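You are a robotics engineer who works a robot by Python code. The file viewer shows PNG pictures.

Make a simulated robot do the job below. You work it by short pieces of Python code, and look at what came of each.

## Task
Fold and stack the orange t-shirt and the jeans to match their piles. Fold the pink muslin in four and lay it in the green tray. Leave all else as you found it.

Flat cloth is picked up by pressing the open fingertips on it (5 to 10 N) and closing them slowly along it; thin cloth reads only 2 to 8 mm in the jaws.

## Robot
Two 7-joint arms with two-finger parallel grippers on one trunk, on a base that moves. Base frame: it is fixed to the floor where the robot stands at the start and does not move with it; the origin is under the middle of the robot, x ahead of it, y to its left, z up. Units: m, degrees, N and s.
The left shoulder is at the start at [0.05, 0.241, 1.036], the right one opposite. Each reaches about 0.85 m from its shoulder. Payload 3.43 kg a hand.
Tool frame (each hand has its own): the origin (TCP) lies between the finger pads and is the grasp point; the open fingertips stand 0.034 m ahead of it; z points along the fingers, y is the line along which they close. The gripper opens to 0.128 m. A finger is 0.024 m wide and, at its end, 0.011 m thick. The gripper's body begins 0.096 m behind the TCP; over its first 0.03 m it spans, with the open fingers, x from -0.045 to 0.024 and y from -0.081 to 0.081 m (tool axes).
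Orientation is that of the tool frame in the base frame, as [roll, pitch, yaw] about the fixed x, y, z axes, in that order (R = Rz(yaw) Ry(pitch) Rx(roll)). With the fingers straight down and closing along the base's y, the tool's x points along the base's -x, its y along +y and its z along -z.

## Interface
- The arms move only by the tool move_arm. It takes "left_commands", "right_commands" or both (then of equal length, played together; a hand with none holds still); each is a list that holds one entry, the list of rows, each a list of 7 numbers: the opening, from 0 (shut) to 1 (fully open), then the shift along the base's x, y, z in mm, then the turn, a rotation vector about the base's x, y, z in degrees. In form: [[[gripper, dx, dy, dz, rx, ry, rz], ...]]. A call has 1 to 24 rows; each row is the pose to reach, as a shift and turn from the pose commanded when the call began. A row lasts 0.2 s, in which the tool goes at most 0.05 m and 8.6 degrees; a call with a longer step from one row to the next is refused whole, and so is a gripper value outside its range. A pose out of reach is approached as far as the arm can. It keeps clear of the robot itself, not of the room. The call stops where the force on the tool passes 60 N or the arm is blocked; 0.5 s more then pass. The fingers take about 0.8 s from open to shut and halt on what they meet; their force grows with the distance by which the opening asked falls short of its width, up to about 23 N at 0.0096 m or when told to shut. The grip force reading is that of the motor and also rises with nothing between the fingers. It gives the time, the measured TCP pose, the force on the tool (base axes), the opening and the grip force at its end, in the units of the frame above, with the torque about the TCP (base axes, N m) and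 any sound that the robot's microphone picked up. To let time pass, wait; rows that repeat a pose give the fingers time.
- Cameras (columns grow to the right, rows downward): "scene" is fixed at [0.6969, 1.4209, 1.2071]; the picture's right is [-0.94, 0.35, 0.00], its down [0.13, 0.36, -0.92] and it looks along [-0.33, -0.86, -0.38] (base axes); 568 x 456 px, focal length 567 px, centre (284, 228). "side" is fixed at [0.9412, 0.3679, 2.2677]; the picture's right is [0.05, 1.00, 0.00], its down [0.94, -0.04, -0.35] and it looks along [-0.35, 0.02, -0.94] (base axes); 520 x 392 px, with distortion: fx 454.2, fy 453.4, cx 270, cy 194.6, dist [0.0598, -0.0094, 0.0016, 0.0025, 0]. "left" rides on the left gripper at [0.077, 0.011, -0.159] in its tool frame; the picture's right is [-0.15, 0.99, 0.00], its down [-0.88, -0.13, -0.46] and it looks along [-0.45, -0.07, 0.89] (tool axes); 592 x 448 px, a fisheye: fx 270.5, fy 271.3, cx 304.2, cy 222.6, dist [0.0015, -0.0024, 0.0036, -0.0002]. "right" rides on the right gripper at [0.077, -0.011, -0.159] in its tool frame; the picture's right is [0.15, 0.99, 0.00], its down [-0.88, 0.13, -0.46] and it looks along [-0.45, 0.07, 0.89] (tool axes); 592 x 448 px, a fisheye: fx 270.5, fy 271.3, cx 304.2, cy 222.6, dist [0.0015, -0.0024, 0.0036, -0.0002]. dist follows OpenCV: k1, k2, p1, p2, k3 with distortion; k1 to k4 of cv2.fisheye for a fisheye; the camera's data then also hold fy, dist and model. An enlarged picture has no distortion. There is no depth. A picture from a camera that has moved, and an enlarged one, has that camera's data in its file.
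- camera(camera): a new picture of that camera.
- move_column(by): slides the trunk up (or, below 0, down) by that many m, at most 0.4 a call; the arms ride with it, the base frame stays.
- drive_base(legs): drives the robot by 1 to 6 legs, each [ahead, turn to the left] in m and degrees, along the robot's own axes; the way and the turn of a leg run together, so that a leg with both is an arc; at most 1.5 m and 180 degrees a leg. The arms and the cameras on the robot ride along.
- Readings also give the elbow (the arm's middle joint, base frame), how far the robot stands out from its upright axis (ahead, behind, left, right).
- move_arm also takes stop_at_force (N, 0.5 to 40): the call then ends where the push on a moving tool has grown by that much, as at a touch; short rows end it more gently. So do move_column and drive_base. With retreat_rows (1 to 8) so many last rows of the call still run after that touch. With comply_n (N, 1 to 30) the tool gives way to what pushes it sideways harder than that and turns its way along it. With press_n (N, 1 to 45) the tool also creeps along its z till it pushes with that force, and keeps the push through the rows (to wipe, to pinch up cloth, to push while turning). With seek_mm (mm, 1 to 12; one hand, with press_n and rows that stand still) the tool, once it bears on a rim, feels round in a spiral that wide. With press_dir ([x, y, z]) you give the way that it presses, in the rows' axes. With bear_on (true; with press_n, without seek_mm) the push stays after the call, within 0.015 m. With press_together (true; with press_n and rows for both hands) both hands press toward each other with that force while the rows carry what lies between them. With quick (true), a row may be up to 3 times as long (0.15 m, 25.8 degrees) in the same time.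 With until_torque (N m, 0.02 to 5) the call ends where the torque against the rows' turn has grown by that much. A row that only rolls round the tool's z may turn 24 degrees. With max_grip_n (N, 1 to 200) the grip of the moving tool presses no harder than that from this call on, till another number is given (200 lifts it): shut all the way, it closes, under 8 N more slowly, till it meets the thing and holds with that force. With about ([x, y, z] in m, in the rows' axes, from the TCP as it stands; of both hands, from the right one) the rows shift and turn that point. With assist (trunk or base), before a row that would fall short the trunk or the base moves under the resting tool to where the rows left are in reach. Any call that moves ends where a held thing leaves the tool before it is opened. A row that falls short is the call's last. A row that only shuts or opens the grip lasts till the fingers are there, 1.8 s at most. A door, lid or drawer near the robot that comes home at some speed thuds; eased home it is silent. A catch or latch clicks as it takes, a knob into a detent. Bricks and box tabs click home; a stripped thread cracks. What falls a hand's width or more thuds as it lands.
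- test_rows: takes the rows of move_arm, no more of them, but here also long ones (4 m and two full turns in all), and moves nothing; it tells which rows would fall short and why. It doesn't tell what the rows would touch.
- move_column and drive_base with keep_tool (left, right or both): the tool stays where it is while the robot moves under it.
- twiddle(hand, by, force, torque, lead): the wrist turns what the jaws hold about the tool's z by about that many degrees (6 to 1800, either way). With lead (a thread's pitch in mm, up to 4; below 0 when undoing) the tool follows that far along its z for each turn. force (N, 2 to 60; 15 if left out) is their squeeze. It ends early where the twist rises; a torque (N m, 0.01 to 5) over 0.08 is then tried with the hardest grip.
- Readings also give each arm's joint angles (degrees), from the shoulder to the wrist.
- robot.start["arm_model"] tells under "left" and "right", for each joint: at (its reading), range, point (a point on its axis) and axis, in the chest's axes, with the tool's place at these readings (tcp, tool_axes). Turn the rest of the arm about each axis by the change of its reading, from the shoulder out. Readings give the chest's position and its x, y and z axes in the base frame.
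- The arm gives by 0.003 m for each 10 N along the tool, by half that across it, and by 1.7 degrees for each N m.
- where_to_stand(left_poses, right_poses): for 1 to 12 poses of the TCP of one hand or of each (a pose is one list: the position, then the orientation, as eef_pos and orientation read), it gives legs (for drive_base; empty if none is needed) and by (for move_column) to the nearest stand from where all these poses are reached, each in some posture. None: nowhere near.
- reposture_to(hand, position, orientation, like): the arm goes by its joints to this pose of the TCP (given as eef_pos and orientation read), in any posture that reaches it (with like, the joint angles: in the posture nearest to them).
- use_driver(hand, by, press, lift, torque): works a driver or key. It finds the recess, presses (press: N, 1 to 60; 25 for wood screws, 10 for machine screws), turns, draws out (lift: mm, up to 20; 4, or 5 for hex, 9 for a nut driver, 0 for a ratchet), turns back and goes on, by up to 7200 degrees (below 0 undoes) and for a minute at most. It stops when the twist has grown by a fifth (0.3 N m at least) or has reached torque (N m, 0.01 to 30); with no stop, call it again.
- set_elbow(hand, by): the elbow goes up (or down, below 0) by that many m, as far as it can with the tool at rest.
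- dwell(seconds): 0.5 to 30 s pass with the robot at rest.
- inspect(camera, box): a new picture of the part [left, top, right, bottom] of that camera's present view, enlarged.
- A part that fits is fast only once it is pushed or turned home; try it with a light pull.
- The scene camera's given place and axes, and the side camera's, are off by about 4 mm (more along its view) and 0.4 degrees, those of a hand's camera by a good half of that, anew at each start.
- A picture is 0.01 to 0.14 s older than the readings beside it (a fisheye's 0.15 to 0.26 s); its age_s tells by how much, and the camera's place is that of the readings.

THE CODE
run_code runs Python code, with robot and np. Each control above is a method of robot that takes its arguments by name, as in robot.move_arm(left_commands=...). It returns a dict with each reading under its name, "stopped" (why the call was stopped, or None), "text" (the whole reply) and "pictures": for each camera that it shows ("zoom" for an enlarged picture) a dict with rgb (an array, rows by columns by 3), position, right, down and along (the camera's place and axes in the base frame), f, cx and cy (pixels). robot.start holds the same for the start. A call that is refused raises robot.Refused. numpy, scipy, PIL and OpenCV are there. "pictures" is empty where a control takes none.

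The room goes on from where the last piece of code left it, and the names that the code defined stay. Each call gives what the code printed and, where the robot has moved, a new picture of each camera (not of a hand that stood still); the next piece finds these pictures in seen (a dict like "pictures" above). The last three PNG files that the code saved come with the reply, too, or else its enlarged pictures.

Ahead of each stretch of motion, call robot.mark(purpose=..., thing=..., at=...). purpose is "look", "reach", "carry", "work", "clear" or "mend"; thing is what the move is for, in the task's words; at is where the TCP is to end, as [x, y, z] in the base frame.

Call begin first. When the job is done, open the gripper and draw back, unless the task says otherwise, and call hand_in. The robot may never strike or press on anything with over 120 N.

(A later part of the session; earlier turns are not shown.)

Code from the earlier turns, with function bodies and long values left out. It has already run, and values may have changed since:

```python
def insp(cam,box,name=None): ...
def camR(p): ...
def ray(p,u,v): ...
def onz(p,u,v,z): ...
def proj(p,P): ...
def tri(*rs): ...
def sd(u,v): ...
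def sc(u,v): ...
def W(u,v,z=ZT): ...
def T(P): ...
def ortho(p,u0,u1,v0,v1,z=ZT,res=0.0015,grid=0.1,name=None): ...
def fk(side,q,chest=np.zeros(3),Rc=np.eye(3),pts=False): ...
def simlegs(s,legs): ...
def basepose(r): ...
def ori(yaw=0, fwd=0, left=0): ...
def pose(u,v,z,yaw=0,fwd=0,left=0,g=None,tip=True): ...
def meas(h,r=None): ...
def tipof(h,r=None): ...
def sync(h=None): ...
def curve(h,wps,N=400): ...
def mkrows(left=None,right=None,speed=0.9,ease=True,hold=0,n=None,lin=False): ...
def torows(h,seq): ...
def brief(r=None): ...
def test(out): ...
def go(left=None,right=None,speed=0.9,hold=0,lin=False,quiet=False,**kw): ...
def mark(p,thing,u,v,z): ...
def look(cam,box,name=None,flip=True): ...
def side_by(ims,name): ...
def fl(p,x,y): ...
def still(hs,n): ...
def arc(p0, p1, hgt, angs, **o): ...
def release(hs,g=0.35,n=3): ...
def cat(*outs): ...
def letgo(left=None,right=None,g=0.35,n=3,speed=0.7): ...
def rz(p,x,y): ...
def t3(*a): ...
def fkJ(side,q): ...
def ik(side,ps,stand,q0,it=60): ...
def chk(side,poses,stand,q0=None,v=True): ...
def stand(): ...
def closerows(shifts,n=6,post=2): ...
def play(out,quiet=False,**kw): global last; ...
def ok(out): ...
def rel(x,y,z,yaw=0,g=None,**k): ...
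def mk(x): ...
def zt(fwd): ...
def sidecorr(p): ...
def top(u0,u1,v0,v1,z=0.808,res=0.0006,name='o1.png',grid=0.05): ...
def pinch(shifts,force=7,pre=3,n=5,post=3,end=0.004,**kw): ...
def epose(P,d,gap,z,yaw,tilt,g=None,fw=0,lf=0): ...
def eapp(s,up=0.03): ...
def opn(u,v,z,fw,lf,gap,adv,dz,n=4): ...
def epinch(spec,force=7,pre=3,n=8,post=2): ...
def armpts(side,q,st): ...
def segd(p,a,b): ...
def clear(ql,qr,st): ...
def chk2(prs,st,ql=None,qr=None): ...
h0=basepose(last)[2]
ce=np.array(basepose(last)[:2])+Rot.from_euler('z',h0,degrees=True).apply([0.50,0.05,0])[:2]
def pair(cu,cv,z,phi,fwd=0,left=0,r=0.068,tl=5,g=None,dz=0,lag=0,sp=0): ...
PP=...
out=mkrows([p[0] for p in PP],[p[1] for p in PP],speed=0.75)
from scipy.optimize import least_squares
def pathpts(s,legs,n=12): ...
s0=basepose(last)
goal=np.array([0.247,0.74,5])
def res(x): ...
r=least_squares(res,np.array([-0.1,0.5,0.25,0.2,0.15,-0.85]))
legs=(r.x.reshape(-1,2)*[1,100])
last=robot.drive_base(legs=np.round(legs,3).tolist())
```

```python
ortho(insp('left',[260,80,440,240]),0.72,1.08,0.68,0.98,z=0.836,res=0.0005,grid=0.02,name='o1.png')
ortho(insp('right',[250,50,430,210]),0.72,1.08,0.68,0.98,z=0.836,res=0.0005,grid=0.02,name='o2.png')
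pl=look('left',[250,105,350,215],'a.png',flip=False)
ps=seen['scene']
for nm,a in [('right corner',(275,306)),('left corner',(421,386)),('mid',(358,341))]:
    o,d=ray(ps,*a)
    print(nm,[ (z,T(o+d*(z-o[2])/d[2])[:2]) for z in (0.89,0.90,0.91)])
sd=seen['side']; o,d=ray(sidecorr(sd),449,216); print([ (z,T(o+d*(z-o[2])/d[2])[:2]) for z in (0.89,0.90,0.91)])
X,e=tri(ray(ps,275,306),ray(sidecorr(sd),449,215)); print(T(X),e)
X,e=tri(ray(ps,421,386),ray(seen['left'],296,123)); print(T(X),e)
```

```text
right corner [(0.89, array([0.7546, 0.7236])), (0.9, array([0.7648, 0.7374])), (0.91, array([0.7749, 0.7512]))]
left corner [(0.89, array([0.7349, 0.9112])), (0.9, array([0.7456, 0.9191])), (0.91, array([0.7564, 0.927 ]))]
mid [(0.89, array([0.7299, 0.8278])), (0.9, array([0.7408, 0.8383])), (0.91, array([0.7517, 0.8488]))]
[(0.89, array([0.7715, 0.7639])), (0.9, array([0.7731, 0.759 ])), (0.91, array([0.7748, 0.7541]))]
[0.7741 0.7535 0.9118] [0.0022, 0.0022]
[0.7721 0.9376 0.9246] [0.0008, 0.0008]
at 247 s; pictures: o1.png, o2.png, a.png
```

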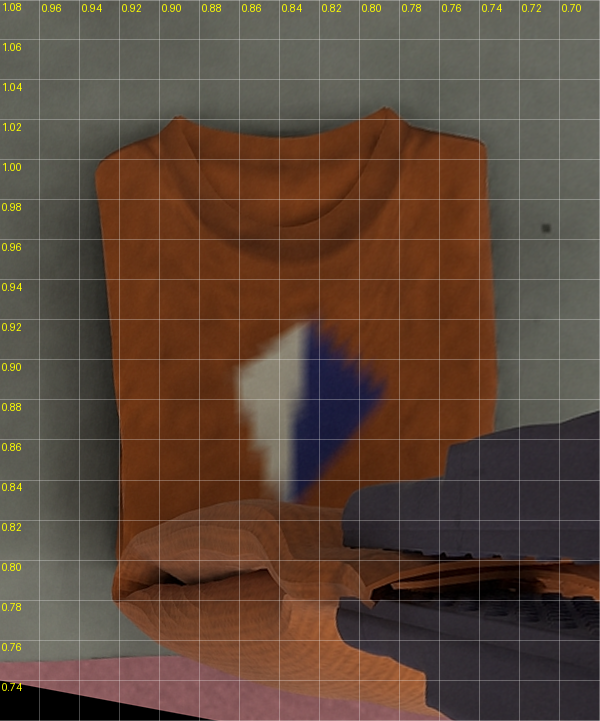

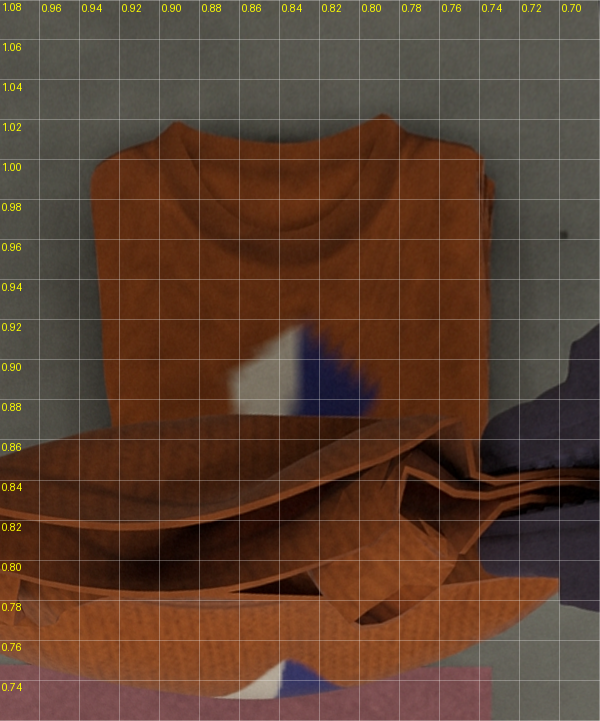

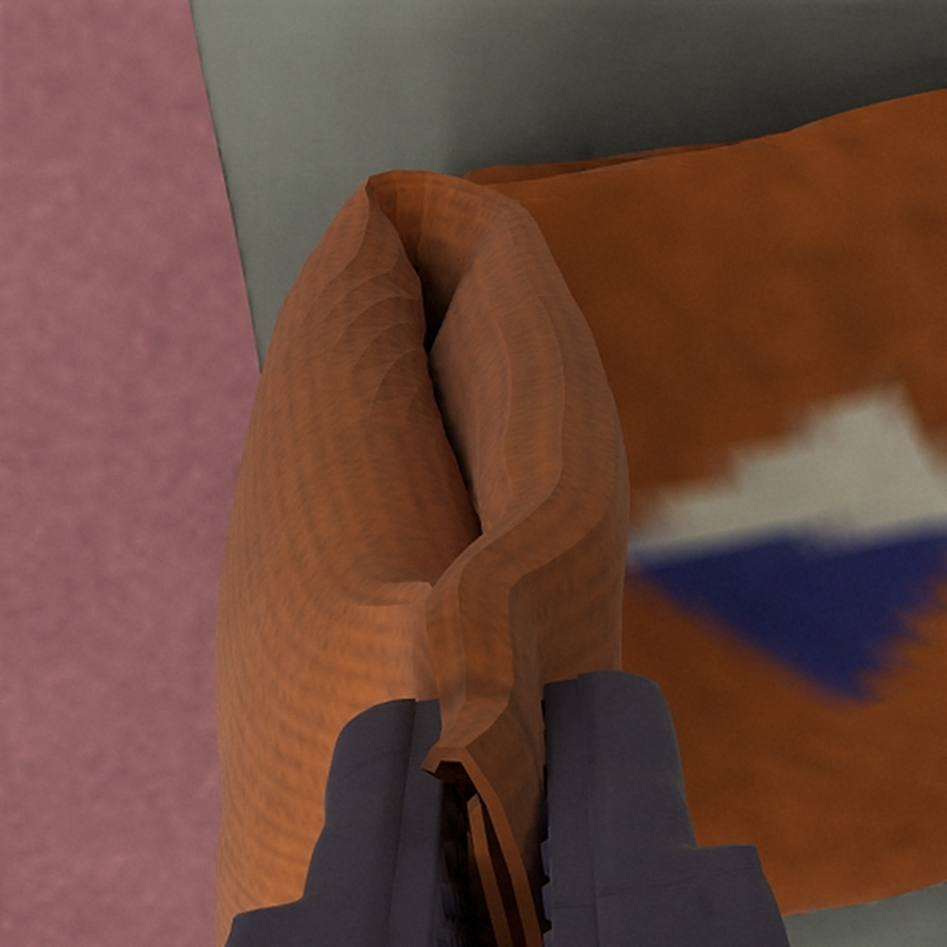

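```python
mark('carry','orange t-shirt',0.875,0.83,0.995)
PP=[pair(0.738,0.834,1.05,91,fwd=14,tl=6),pair(0.765,0.829,1.022,91,fwd=14,tl=6),pair(0.82,0.829,1.012,91,fwd=17,tl=6),pair(0.875,0.831,0.990,91,fwd=21,tl=6)]
out=mkrows([p[0] for p in PP],[p[1] for p in PP],speed=0.45)
play(ok(out))
```

```text
every row is in reach
t=249.1 stopped=None
 l tip [0.8739 0.8994 0.9895] z[ 0.36 -0.1  -0.93] y[0.93 0.03 0.36] F [ 3.3 -0.1 -1.5] open 0.0072 gf 13.1 q [112  17 -90  58  97 -86 -53] elb [0.54 1.09 1.15]
 r tip [0.8762 0.7629 0.9901] z[ 0.35  0.11 -0.93] y[ 0.93 -0.    0.35] F [-0.5  0.1  0.2] open 0.0074 gf 15.0 q [114   9 -91  56 -85  88 -37] elb [0.6  0.51 1.16]
 base [0.2405 0.7434 5.8441] chest z 1.036
left joints allow a turn about the tool's z of: [120.0, -220.0]
right joints allow a turn about the tool's z of: [210.0, -130.0]
stops so far: 1
at 249 s; pictures: scene, right, left, side
```

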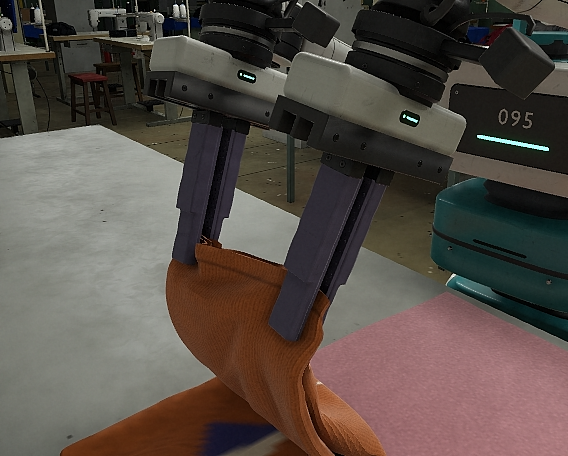

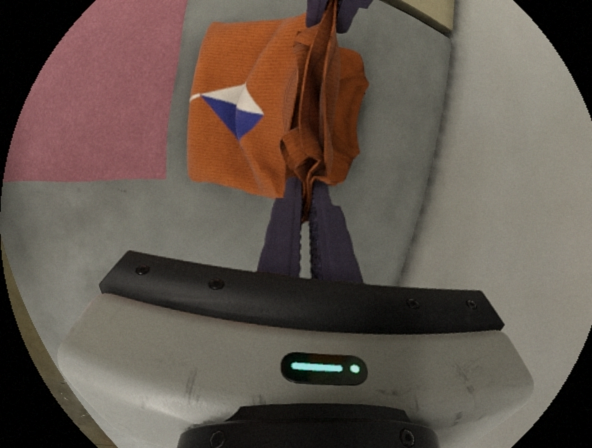

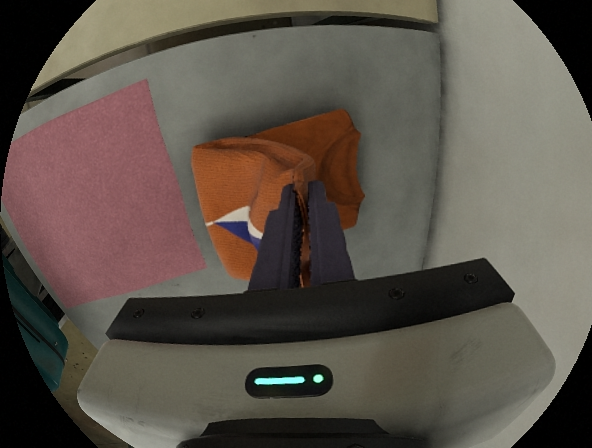

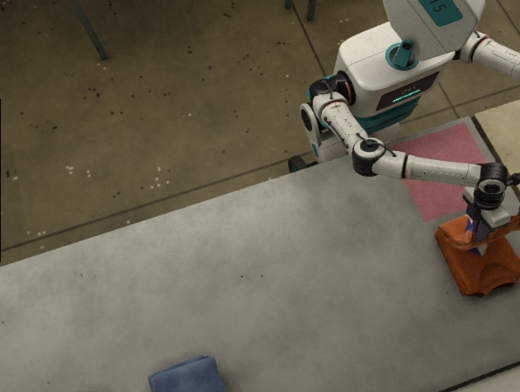

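```python
ortho(insp('left',[170,90,380,290]),0.72,1.08,0.68,0.98,z=0.855,res=0.0005,grid=0.02,name='o1.png')
ortho(insp('right',[170,10,380,210]),0.72,1.08,0.68,0.98,z=0.855,res=0.0005,grid=0.02,name='o2.png')
X,e=tri(ray(seen['left'],192,149),ray(seen['right'],212,24)); print(T(X),e)
X,e=tri(ray(seen['left'],207,224),ray(seen['right'],190,99)); print(T(X),e)
look('scene',[150,300,420,456],'c.png');
```

```text
[0.7937 0.9255 0.8489] [0.0006, 0.0006]
[0.7839 0.8327 0.8619] [0.001, 0.001]
at 250 s; pictures: o1.png, o2.png, c.png
```

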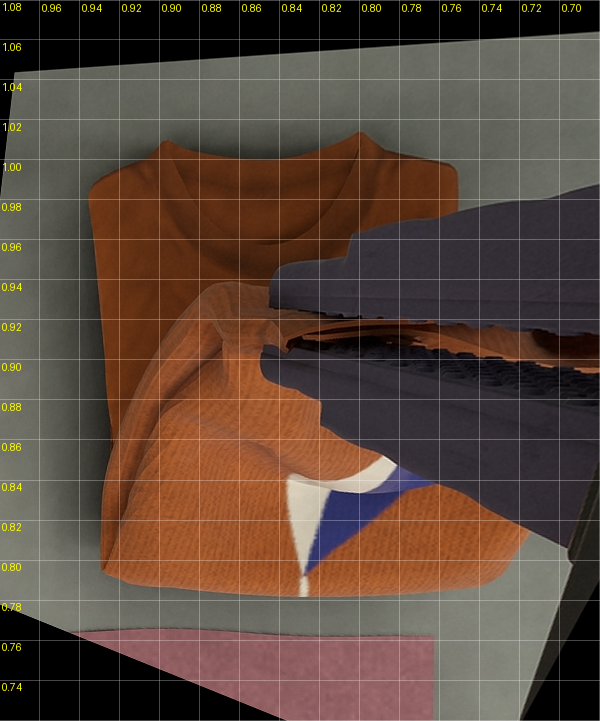

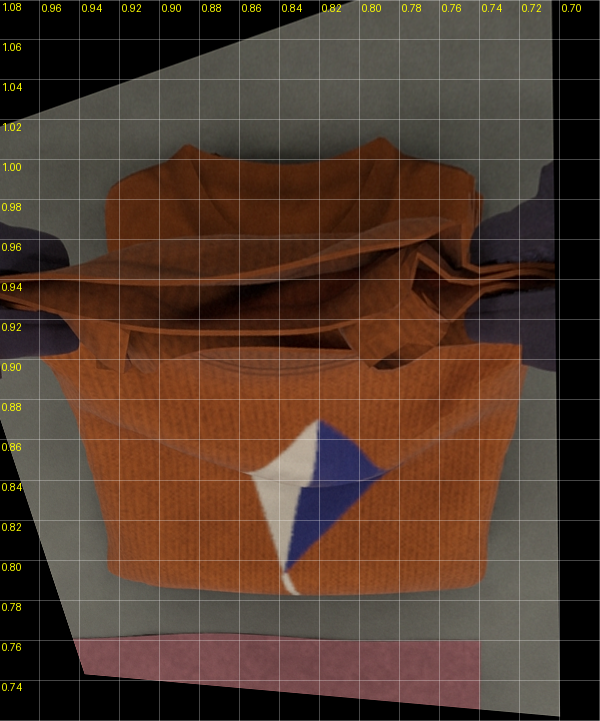

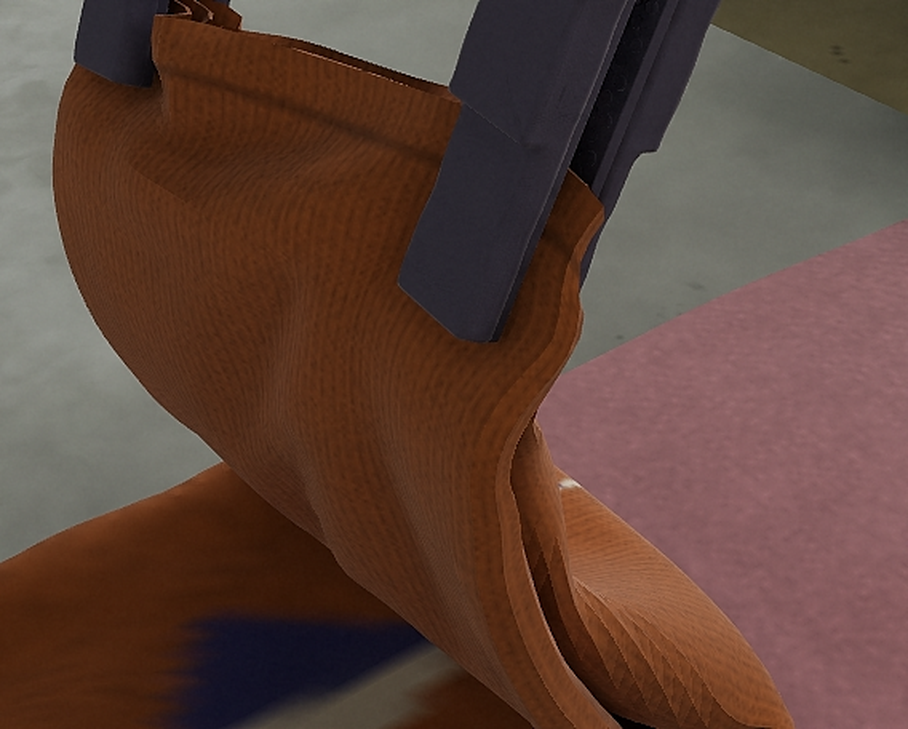

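```python
mark('carry','orange t-shirt',0.957,0.833,0.868)
PP=[pair(0.918,0.832,0.945,91,fwd=23,tl=5),pair(0.947,0.833,0.897,91.5,fwd=25,tl=5),pair(0.957,0.834,0.866,92,fwd=26,tl=5)]
out=mkrows([p[0] for p in PP],[p[1] for p in PP],speed=0.45)
play(ok(out))
look('left',[130,90,400,290],'a.png',flip=False);look('right',[130,10,400,260],'b.png',flip=False);
```

```text
every row is in reach
t=251.7 stopped=None
 l tip [0.9544 0.9015 0.8665] z[ 0.44 -0.09 -0.89] y[0.9  0.05 0.44] F [2.9 1.7 1.3] open 0.0072 gf 13.3 q [ 99  10 -94  46  90 -69 -57] elb [0.57 1.05 1.08]
 r tip [0.9598 0.7658 0.8677] z[ 0.44  0.09 -0.9 ] y[0.9  0.02 0.44] F [ 0.1 -0.   2.4] open 0.0074 gf 14.3 q [100   3 -97  43 -94  71 -44] elb [0.62 0.54 1.09]
 base [0.2401 0.7433 5.8388] chest z 1.036
left joints allow a turn about the tool's z of: [110.0, -230.0]
right joints allow a turn about the tool's z of: [210.0, -120.0]
stops so far: 1
at 252 s; pictures: scene, right, left, side, a.png, b.png
```

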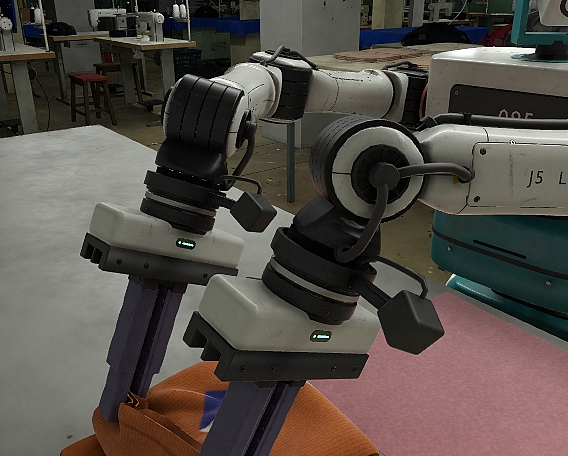

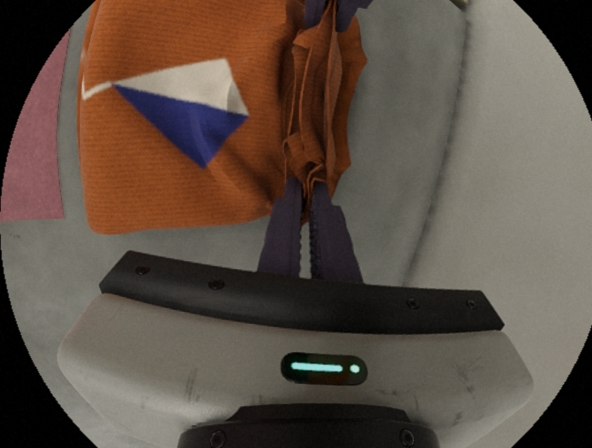

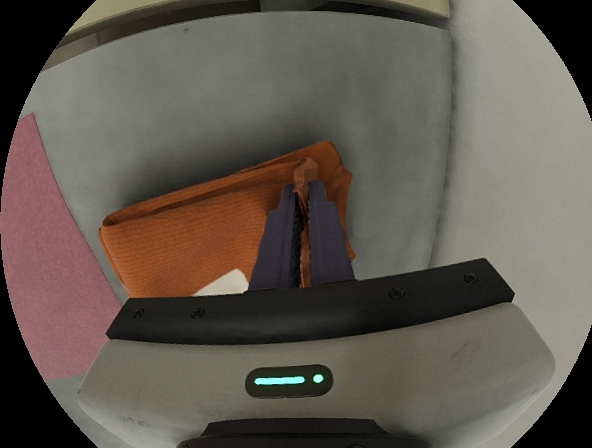

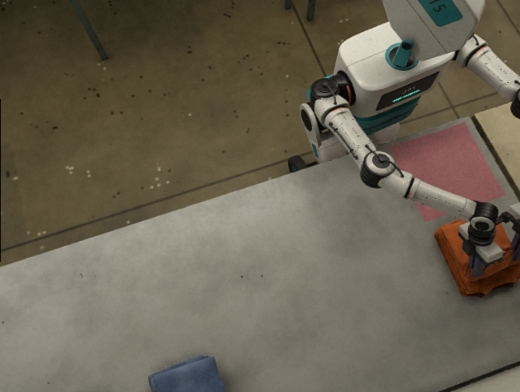

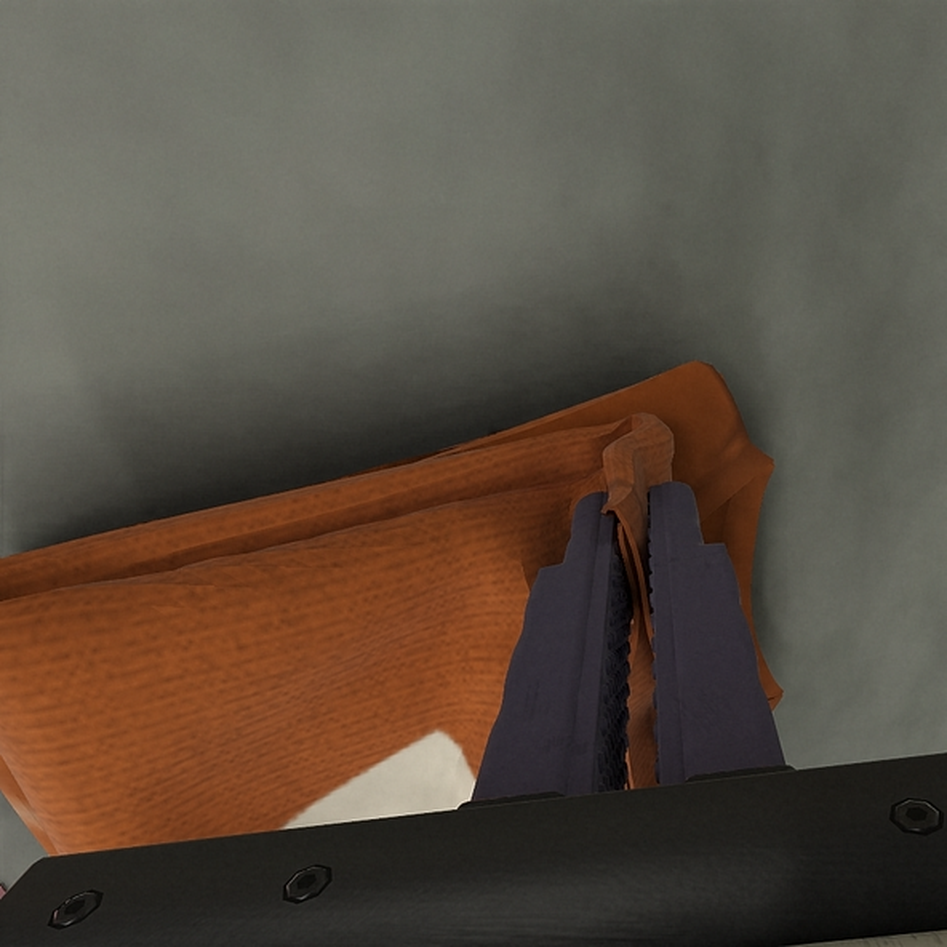

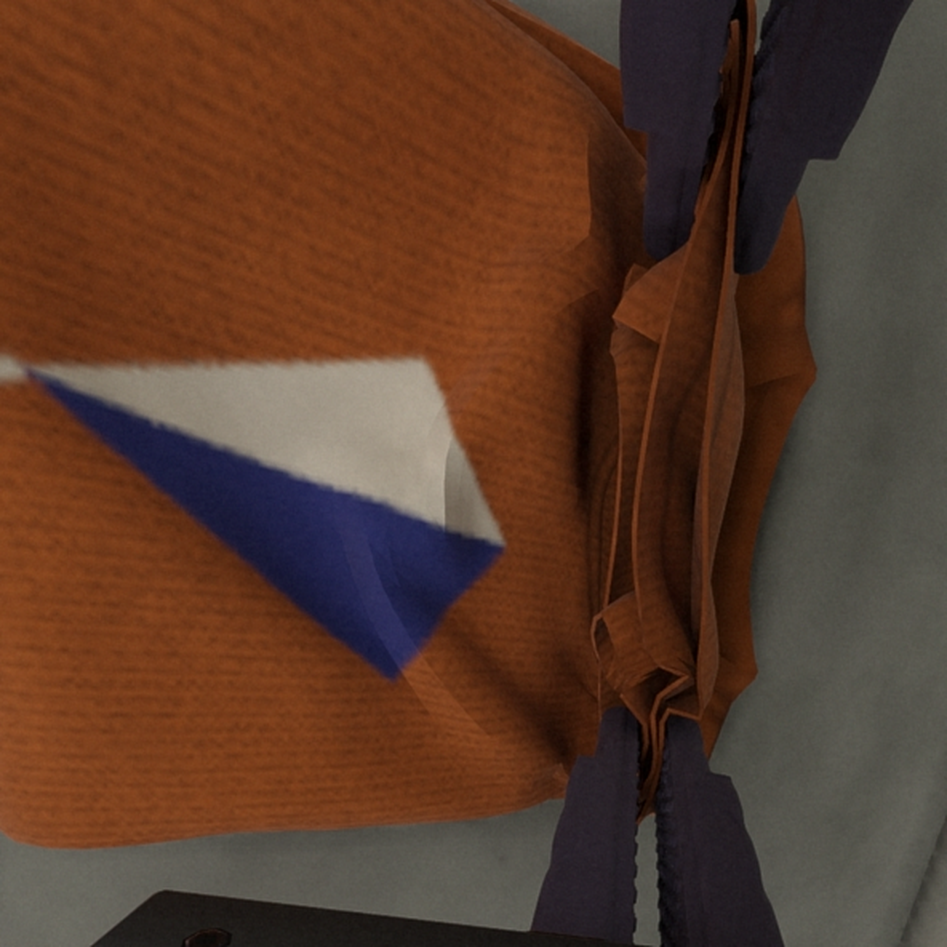

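```python
mark('clear','orange t-shirt',0.985,0.834,0.885)
o={'left':[],'right':[]}
for i in range(1,6):
    f=i/5; gap=0.008+0.052*f; fw=26+3*f; a=np.radians(fw)
    l,r=pair(0.957+0.004*f+(gap-0.008)/2*np.cos(a),0.834,0.868+0.007*f+(gap-0.008)/2*np.sin(a),92,fwd=fw,tl=5,g=gap/.128)
    o['left'].append(l); o['right'].append(r)
play(ok(o))
look('left',[130,90,400,290],'a.png',flip=False);look('right',[130,10,400,260],'b.png',flip=False);look('scene',[30,330,330,456],'c.png');
```

```text
every row is in reach
t=253.8 stopped=None
 l tip [0.9811 0.9017 0.8877] z[ 0.48 -0.08 -0.87] y[0.88 0.06 0.48] F [-0.3  3.1 -0.8] open 0.0600 gf 0.0 q [ 99   5 -93  34  89 -68 -63] elb [0.57 1.03 1.08]
 r tip [0.9862 0.7656 0.8877] z[ 0.48  0.08 -0.87] y[0.88 0.02 0.48] F [-1.3 -0.9  0.5] open 0.0596 gf 0.1 q [101  -2 -96  32 -94  70 -50] elb [0.61 0.57 1.09]
 base [0.2405 0.7434 5.8441] chest z 1.036
left joints allow a turn about the tool's z of: [110.0, -230.0]
right joints allow a turn about the tool's z of: [220.0, -120.0]
stops so far: 1
at 254 s; pictures: scene, right, left, side, a.png, b.png, c.png
```

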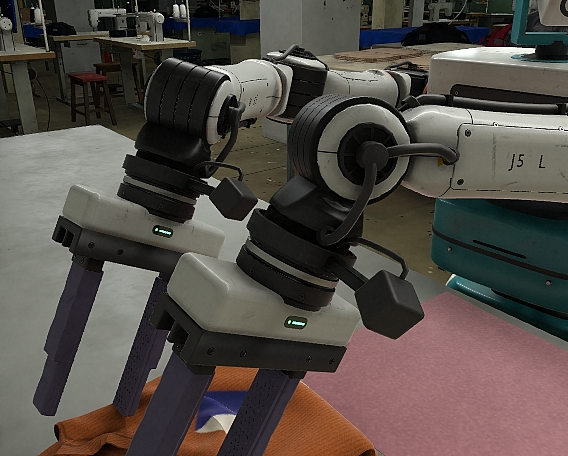

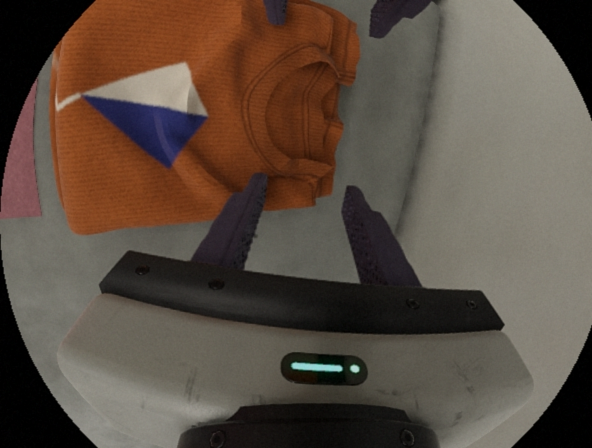

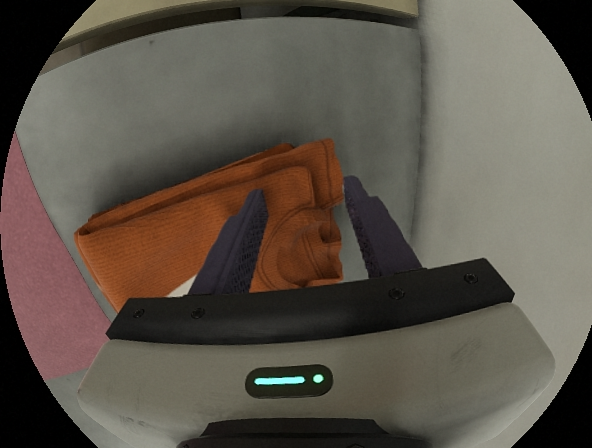

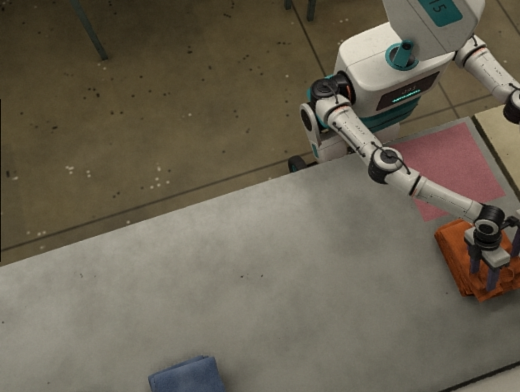

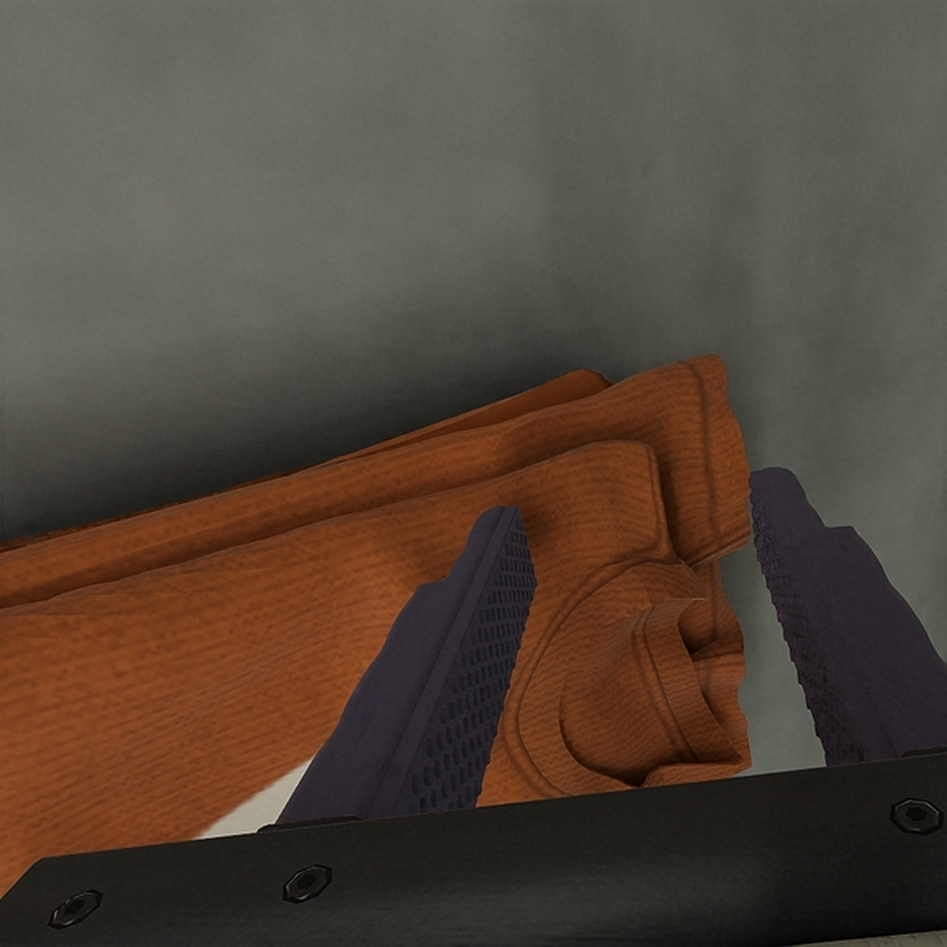

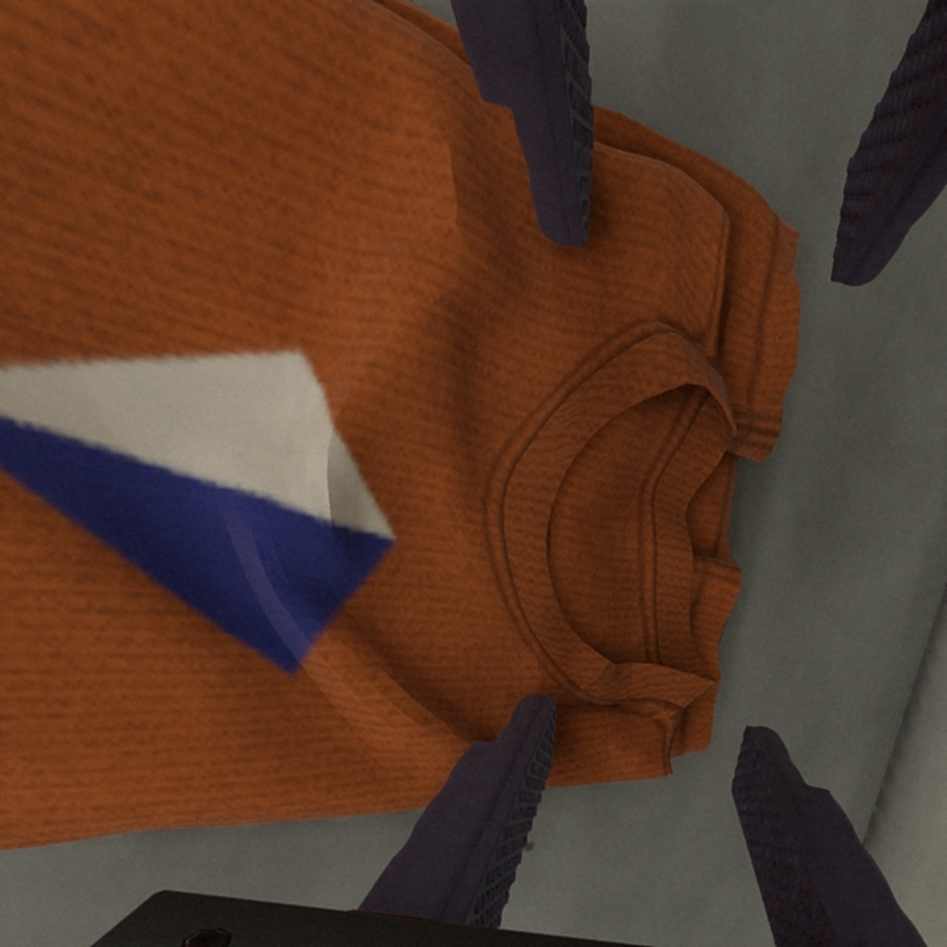

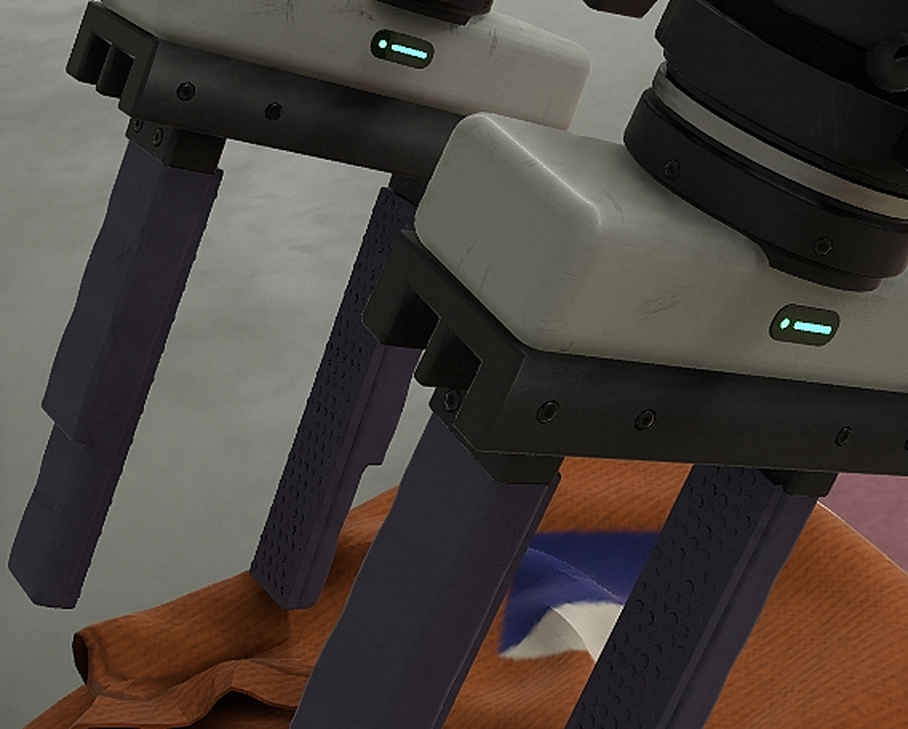

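```python
mark('clear','orange t-shirt',0.64,0.99,0.95)
L=[pose(0.962,0.903,0.925,yaw=-88,fwd=28,left=-5),pose(0.85,0.94,0.965,yaw=-105,fwd=18,left=-3,g=0.35),pose(0.64,0.99,0.93,yaw=-130,fwd=3,g=0.266)]
Rr=[pose(0.967,0.764,0.925,yaw=-88,fwd=28,left=5),pose(0.85,0.75,0.965,yaw=-75,fwd=18,left=3,g=0.35),pose(0.64,0.745,0.93,yaw=-50,fwd=3,g=0.266)]
play(ok(mkrows(L,Rr,speed=0.9)))
top(0.40,1.10,0.60,1.08,0.85,0.0008,'o1.png'); look('scene',[30,300,400,456],'c.png');
```

```text
every row is in reach
t=256.6 stopped=None
 l tip [0.6404 0.99   0.9301] z[ 0.06 -0.   -1.  ] y[ 0.77 -0.64  0.04] F [ 0.9  4.1 -1.2] open 0.0352 gf 0.1 q [ 114   47  -89  107  108 -101  -74] elb [0.45 1.22 1.13]
 r tip [0.6395 0.7447 0.9299] z[ 0.05  0.   -1.  ] y[0.76 0.64 0.04] F [-0.1 -0.6  0.2] open 0.0338 gf 0.1 q [114  20 -87 100 -69  97 -43] elb [0.59 0.45 1.16]
 base [0.2405 0.7434 5.8388] chest z 1.036
left joints allow a turn about the tool's z of: [100.0, -260.0]
right joints allow a turn about the tool's z of: [260.0, -130.0]
stops so far: 1
at 257 s; pictures: scene, right, left, side, o1.png, c.png
```

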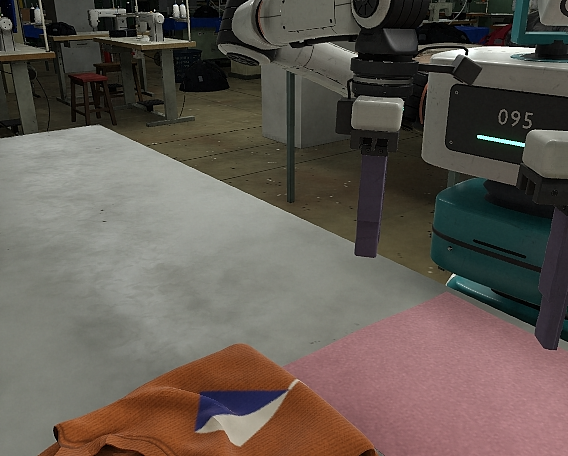

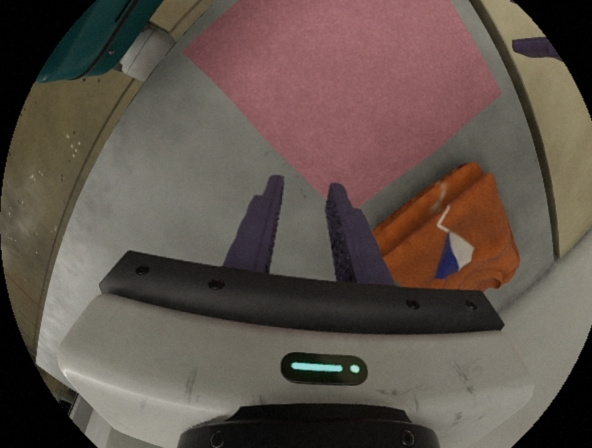

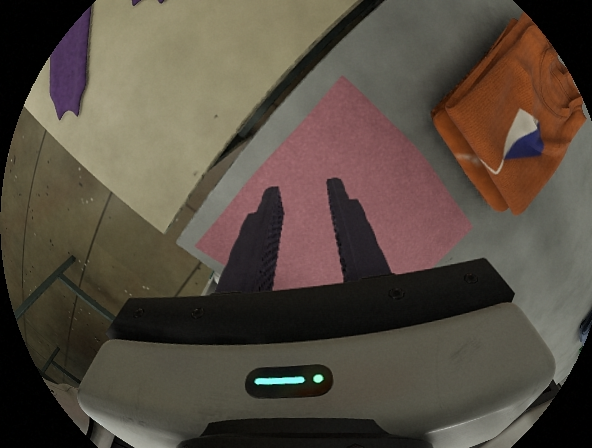

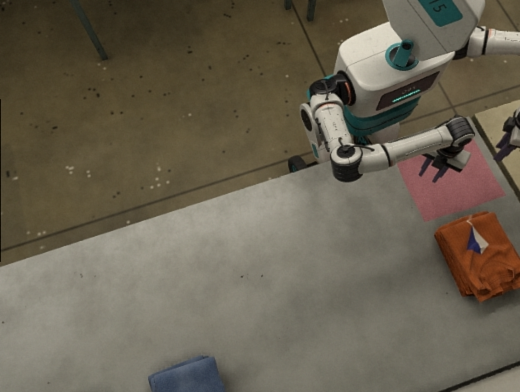

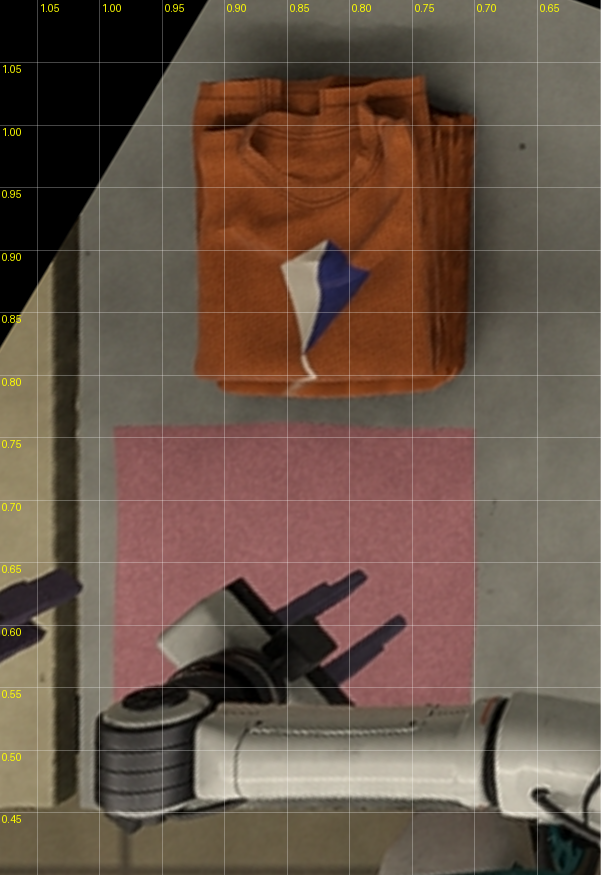

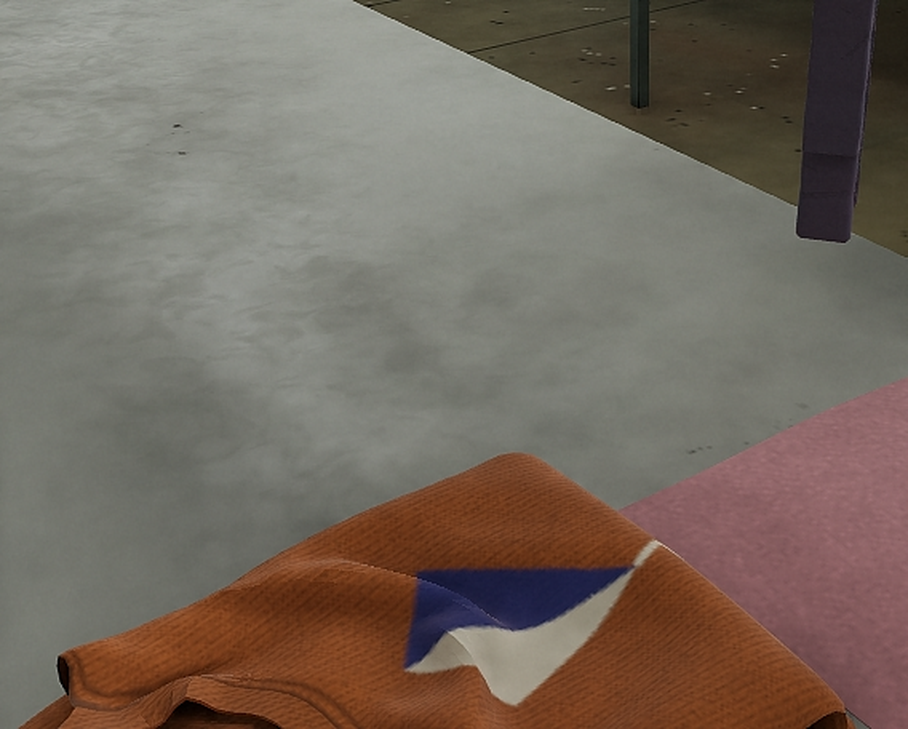

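```python
def onz(p,x,y,z):
    o,d=ray(p,x,y); return T(o+d*(z-o[2])/d[2])
def pinkpts(p,z=0.802):
    im=p['rgb'].astype(int); m=(im[...,0]-im[...,1]>28)&(im[...,2]-im[...,1]>-4)&(im[...,0]>im[...,2]+15)
    return m
for cam,pts in (('left',[(194,247),(342,75),(474,227)]),('right',[(186,51),(501,94)])):
    for x,y in pts: print(cam,onz(seen[cam],x,y,0.802))
ortho(seen['left'],0.42,0.78,0.70,1.06,z=0.802,res=0.0005,grid=0.02,name='o1.png')
ortho(seen['right'],0.42,0.78,0.70,1.06,z=0.802,res=0.0005,grid=0.02,name='o2.png')
for st in [(0.18,0.737,5.8,1.036),(0.20,0.739,5.8,1.036)]:
    print(st)
    chk2([(pose(0.468,1.006,0.805,yaw=-135),pose(0.468,0.742,0.805,yaw=-45)),(pose(0.6,1.006,0.93,yaw=-135,fwd=-8),pose(0.6,0.742,0.93,yaw=-45,fwd=-8)),(pose(0.72,1.006,0.815,yaw=-135,fwd=-15),pose(0.72,0.742,0.815,yaw=-45,fwd=-15)),(pose(0.76,1.03,0.82,yaw=-135,fwd=0),pose(0.76,0.71,0.82,yaw=-45,fwd=0))],st)
print(robot.test_rows(right_commands=torows('right',[pose(0.468+0.06,0.742+0.006,0.805,yaw=-45,g=0.3)]))['text'])
print(robot.test_rows(right_commands=torows('right',[pose(0.468+0.04,0.742+0.004,0.805,yaw=-45,g=0.3)]))['text'])
```

```text
left [0.4515 1.0272 0.802 ]
left [0.7523 1.0249 0.802 ]
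left [0.7541 0.7236 0.802 ]
right [0.452  0.7346 0.802 ]
right [0.7464 1.0212 0.802 ]
(0.18, 0.737, 5.8, 1.036)
[ 108   65 -100  136   99  -89  -71] e0 m8 [109  18 -98 124 -76  78 -26] e0 m20 (np.float64(0.239), np.float64(0.226), np.float64(0.264), np.float64(0.317))
[ 126   39 -112   89  122  -98  -95] e0 m17 [ 121   16 -103   84  -52   92  -64] e0 m23 (np.float64(0.239), np.float64(0.226), np.float64(0.264), np.float64(0.317))
[ 102   15 -114   40  118 -100 -118] e0 m15 [ 101    0 -110   39  -57   97  -92] e0 m18 (np.float64(0.237), np.float64(0.226), np.float64(0.264), np.float64(0.317))
[ 104   25 -109   55  108  -87 -113] e0 m28 [ 105   11 -109   59  -69   85  -84] e0 m30 (np.float64(0.291), np.float64(0.28), np.float64(0.32), np.float64(0.372))
(0.2, 0.739, 5.8, 1.036)
[ 108   67 -100  140  100  -89  -68] e0 m4 [109  17 -97 127 -76  78 -22] e0 m17 (np.float64(0.239), np.float64(0.226), np.float64(0.264), np.float64(0.317))
[ 127   42 -112   95  122  -98  -92] e0 m17 [ 122   17 -102   89  -52   91  -61] e0 m24 (np.float64(0.239), np.float64(0.226), np.float64(0.264), np.float64(0.317))
[ 104   20 -114   52  118  -98 -113] e0 m17 [ 103    4 -110   50  -57   94  -87] e0 m21 (np.float64(0.239), np.float64(0.226), np.float64(0.264), np.float64(0.317))
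[ 106   29 -109   64  107  -86 -109] e0 m29 [ 107   14 -109   67  -69   83  -80] e0 m32 (np.float64(0.291), np.float64(0.28), np.float64(0.32), np.float64(0.372))
every row is in reach
every row is in reach
at 257 s; pictures: scene, side, o1.png, o2.png
```

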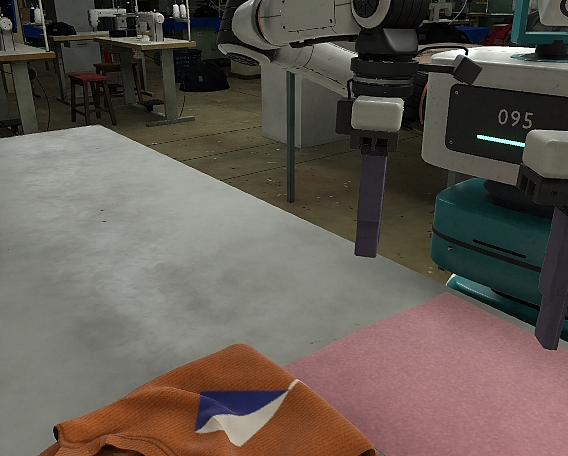

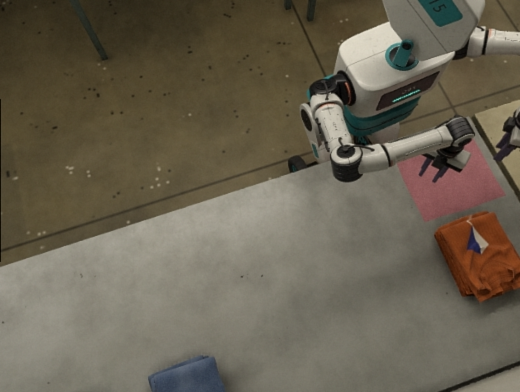

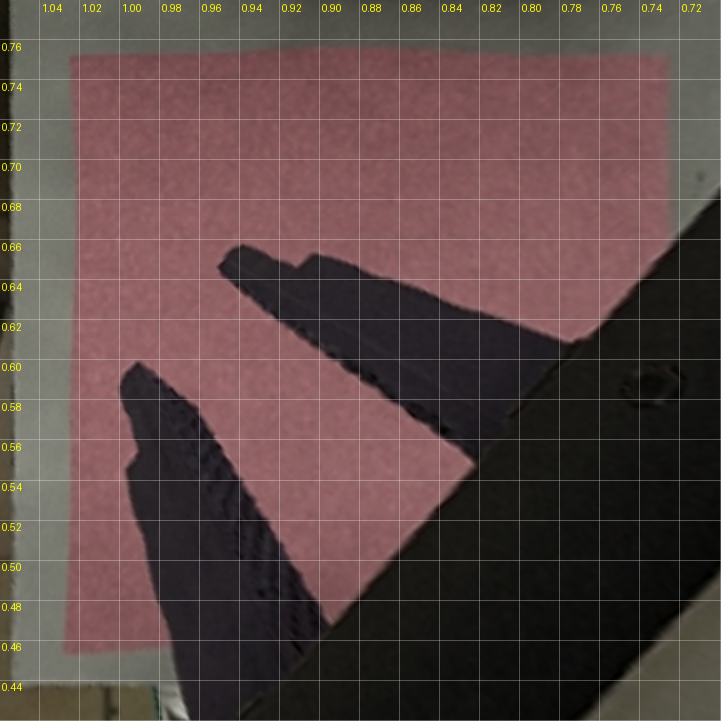

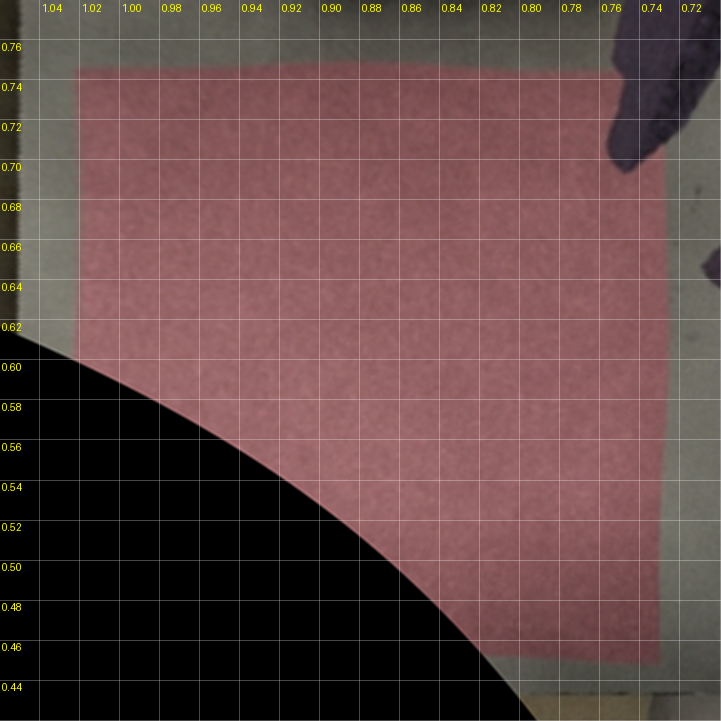

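```python
mark('reach','pink muslin',0.468,1.011,0.825)
last=robot.drive_base(legs=[[-0.06,0]]); sync()
q=np.sqrt(.5); gap=0.030
CN={'left':np.array([0.452,1.027]),'right':np.array([0.449,0.731])}; DD={'left':np.array([q,-q]),'right':np.array([q,q])}; YW={'left':-135,'right':-45}
def cp(h,z,ov=0.008): 
    c=CN[h]+DD[h]*(ov+gap/2); return pose(c[0],c[1],z,yaw=YW[h],g=gap/.128)
play(ok(mkrows([pose(0.50,1.0,0.875,yaw=-134,g=gap/.128),cp('left',0.822)],[pose(0.50,0.745,0.875,yaw=-46,g=gap/.128),cp('right',0.822)],speed=0.8)))
ortho(insp('left',[230,120,390,280]),0.42,0.52,0.96,1.06,z=0.802,res=0.0002,grid=0.01,name='o1.png')
ortho(insp('right',[230,120,390,280]),0.42,0.52,0.70,0.80,z=0.802,res=0.0002,grid=0.01,name='o2.png');
```

```text
every row is in reach
t=259.3 stopped=None
 l tip [0.468  1.0108 0.8219] z[ 0.  0. -1.] y[ 0.71 -0.71  0.  ] F [1.1 0.6 0.2] open 0.0292 gf 0.1 q [105  66 -94 135 102 -93 -71] elb [0.32 1.27 1.07]
 r tip [0.4651 0.7476 0.8218] z[ 0.  0. -1.] y[0.71 0.7  0.  ] F [ 0.2 -0.4  0.9] open 0.0308 gf 0.2 q [106  17 -93 123 -76  84 -24] elb [0.55 0.46 1.12]
 base [0.1806 0.7372 5.8441] chest z 1.036
left joints allow a turn about the tool's z of: [100.0, -240.0]
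right joints allow a turn about the tool's z of: [270.0, -150.0]
stops so far: 1
at 259 s; pictures: scene, right, left, side, o1.png, o2.png
```

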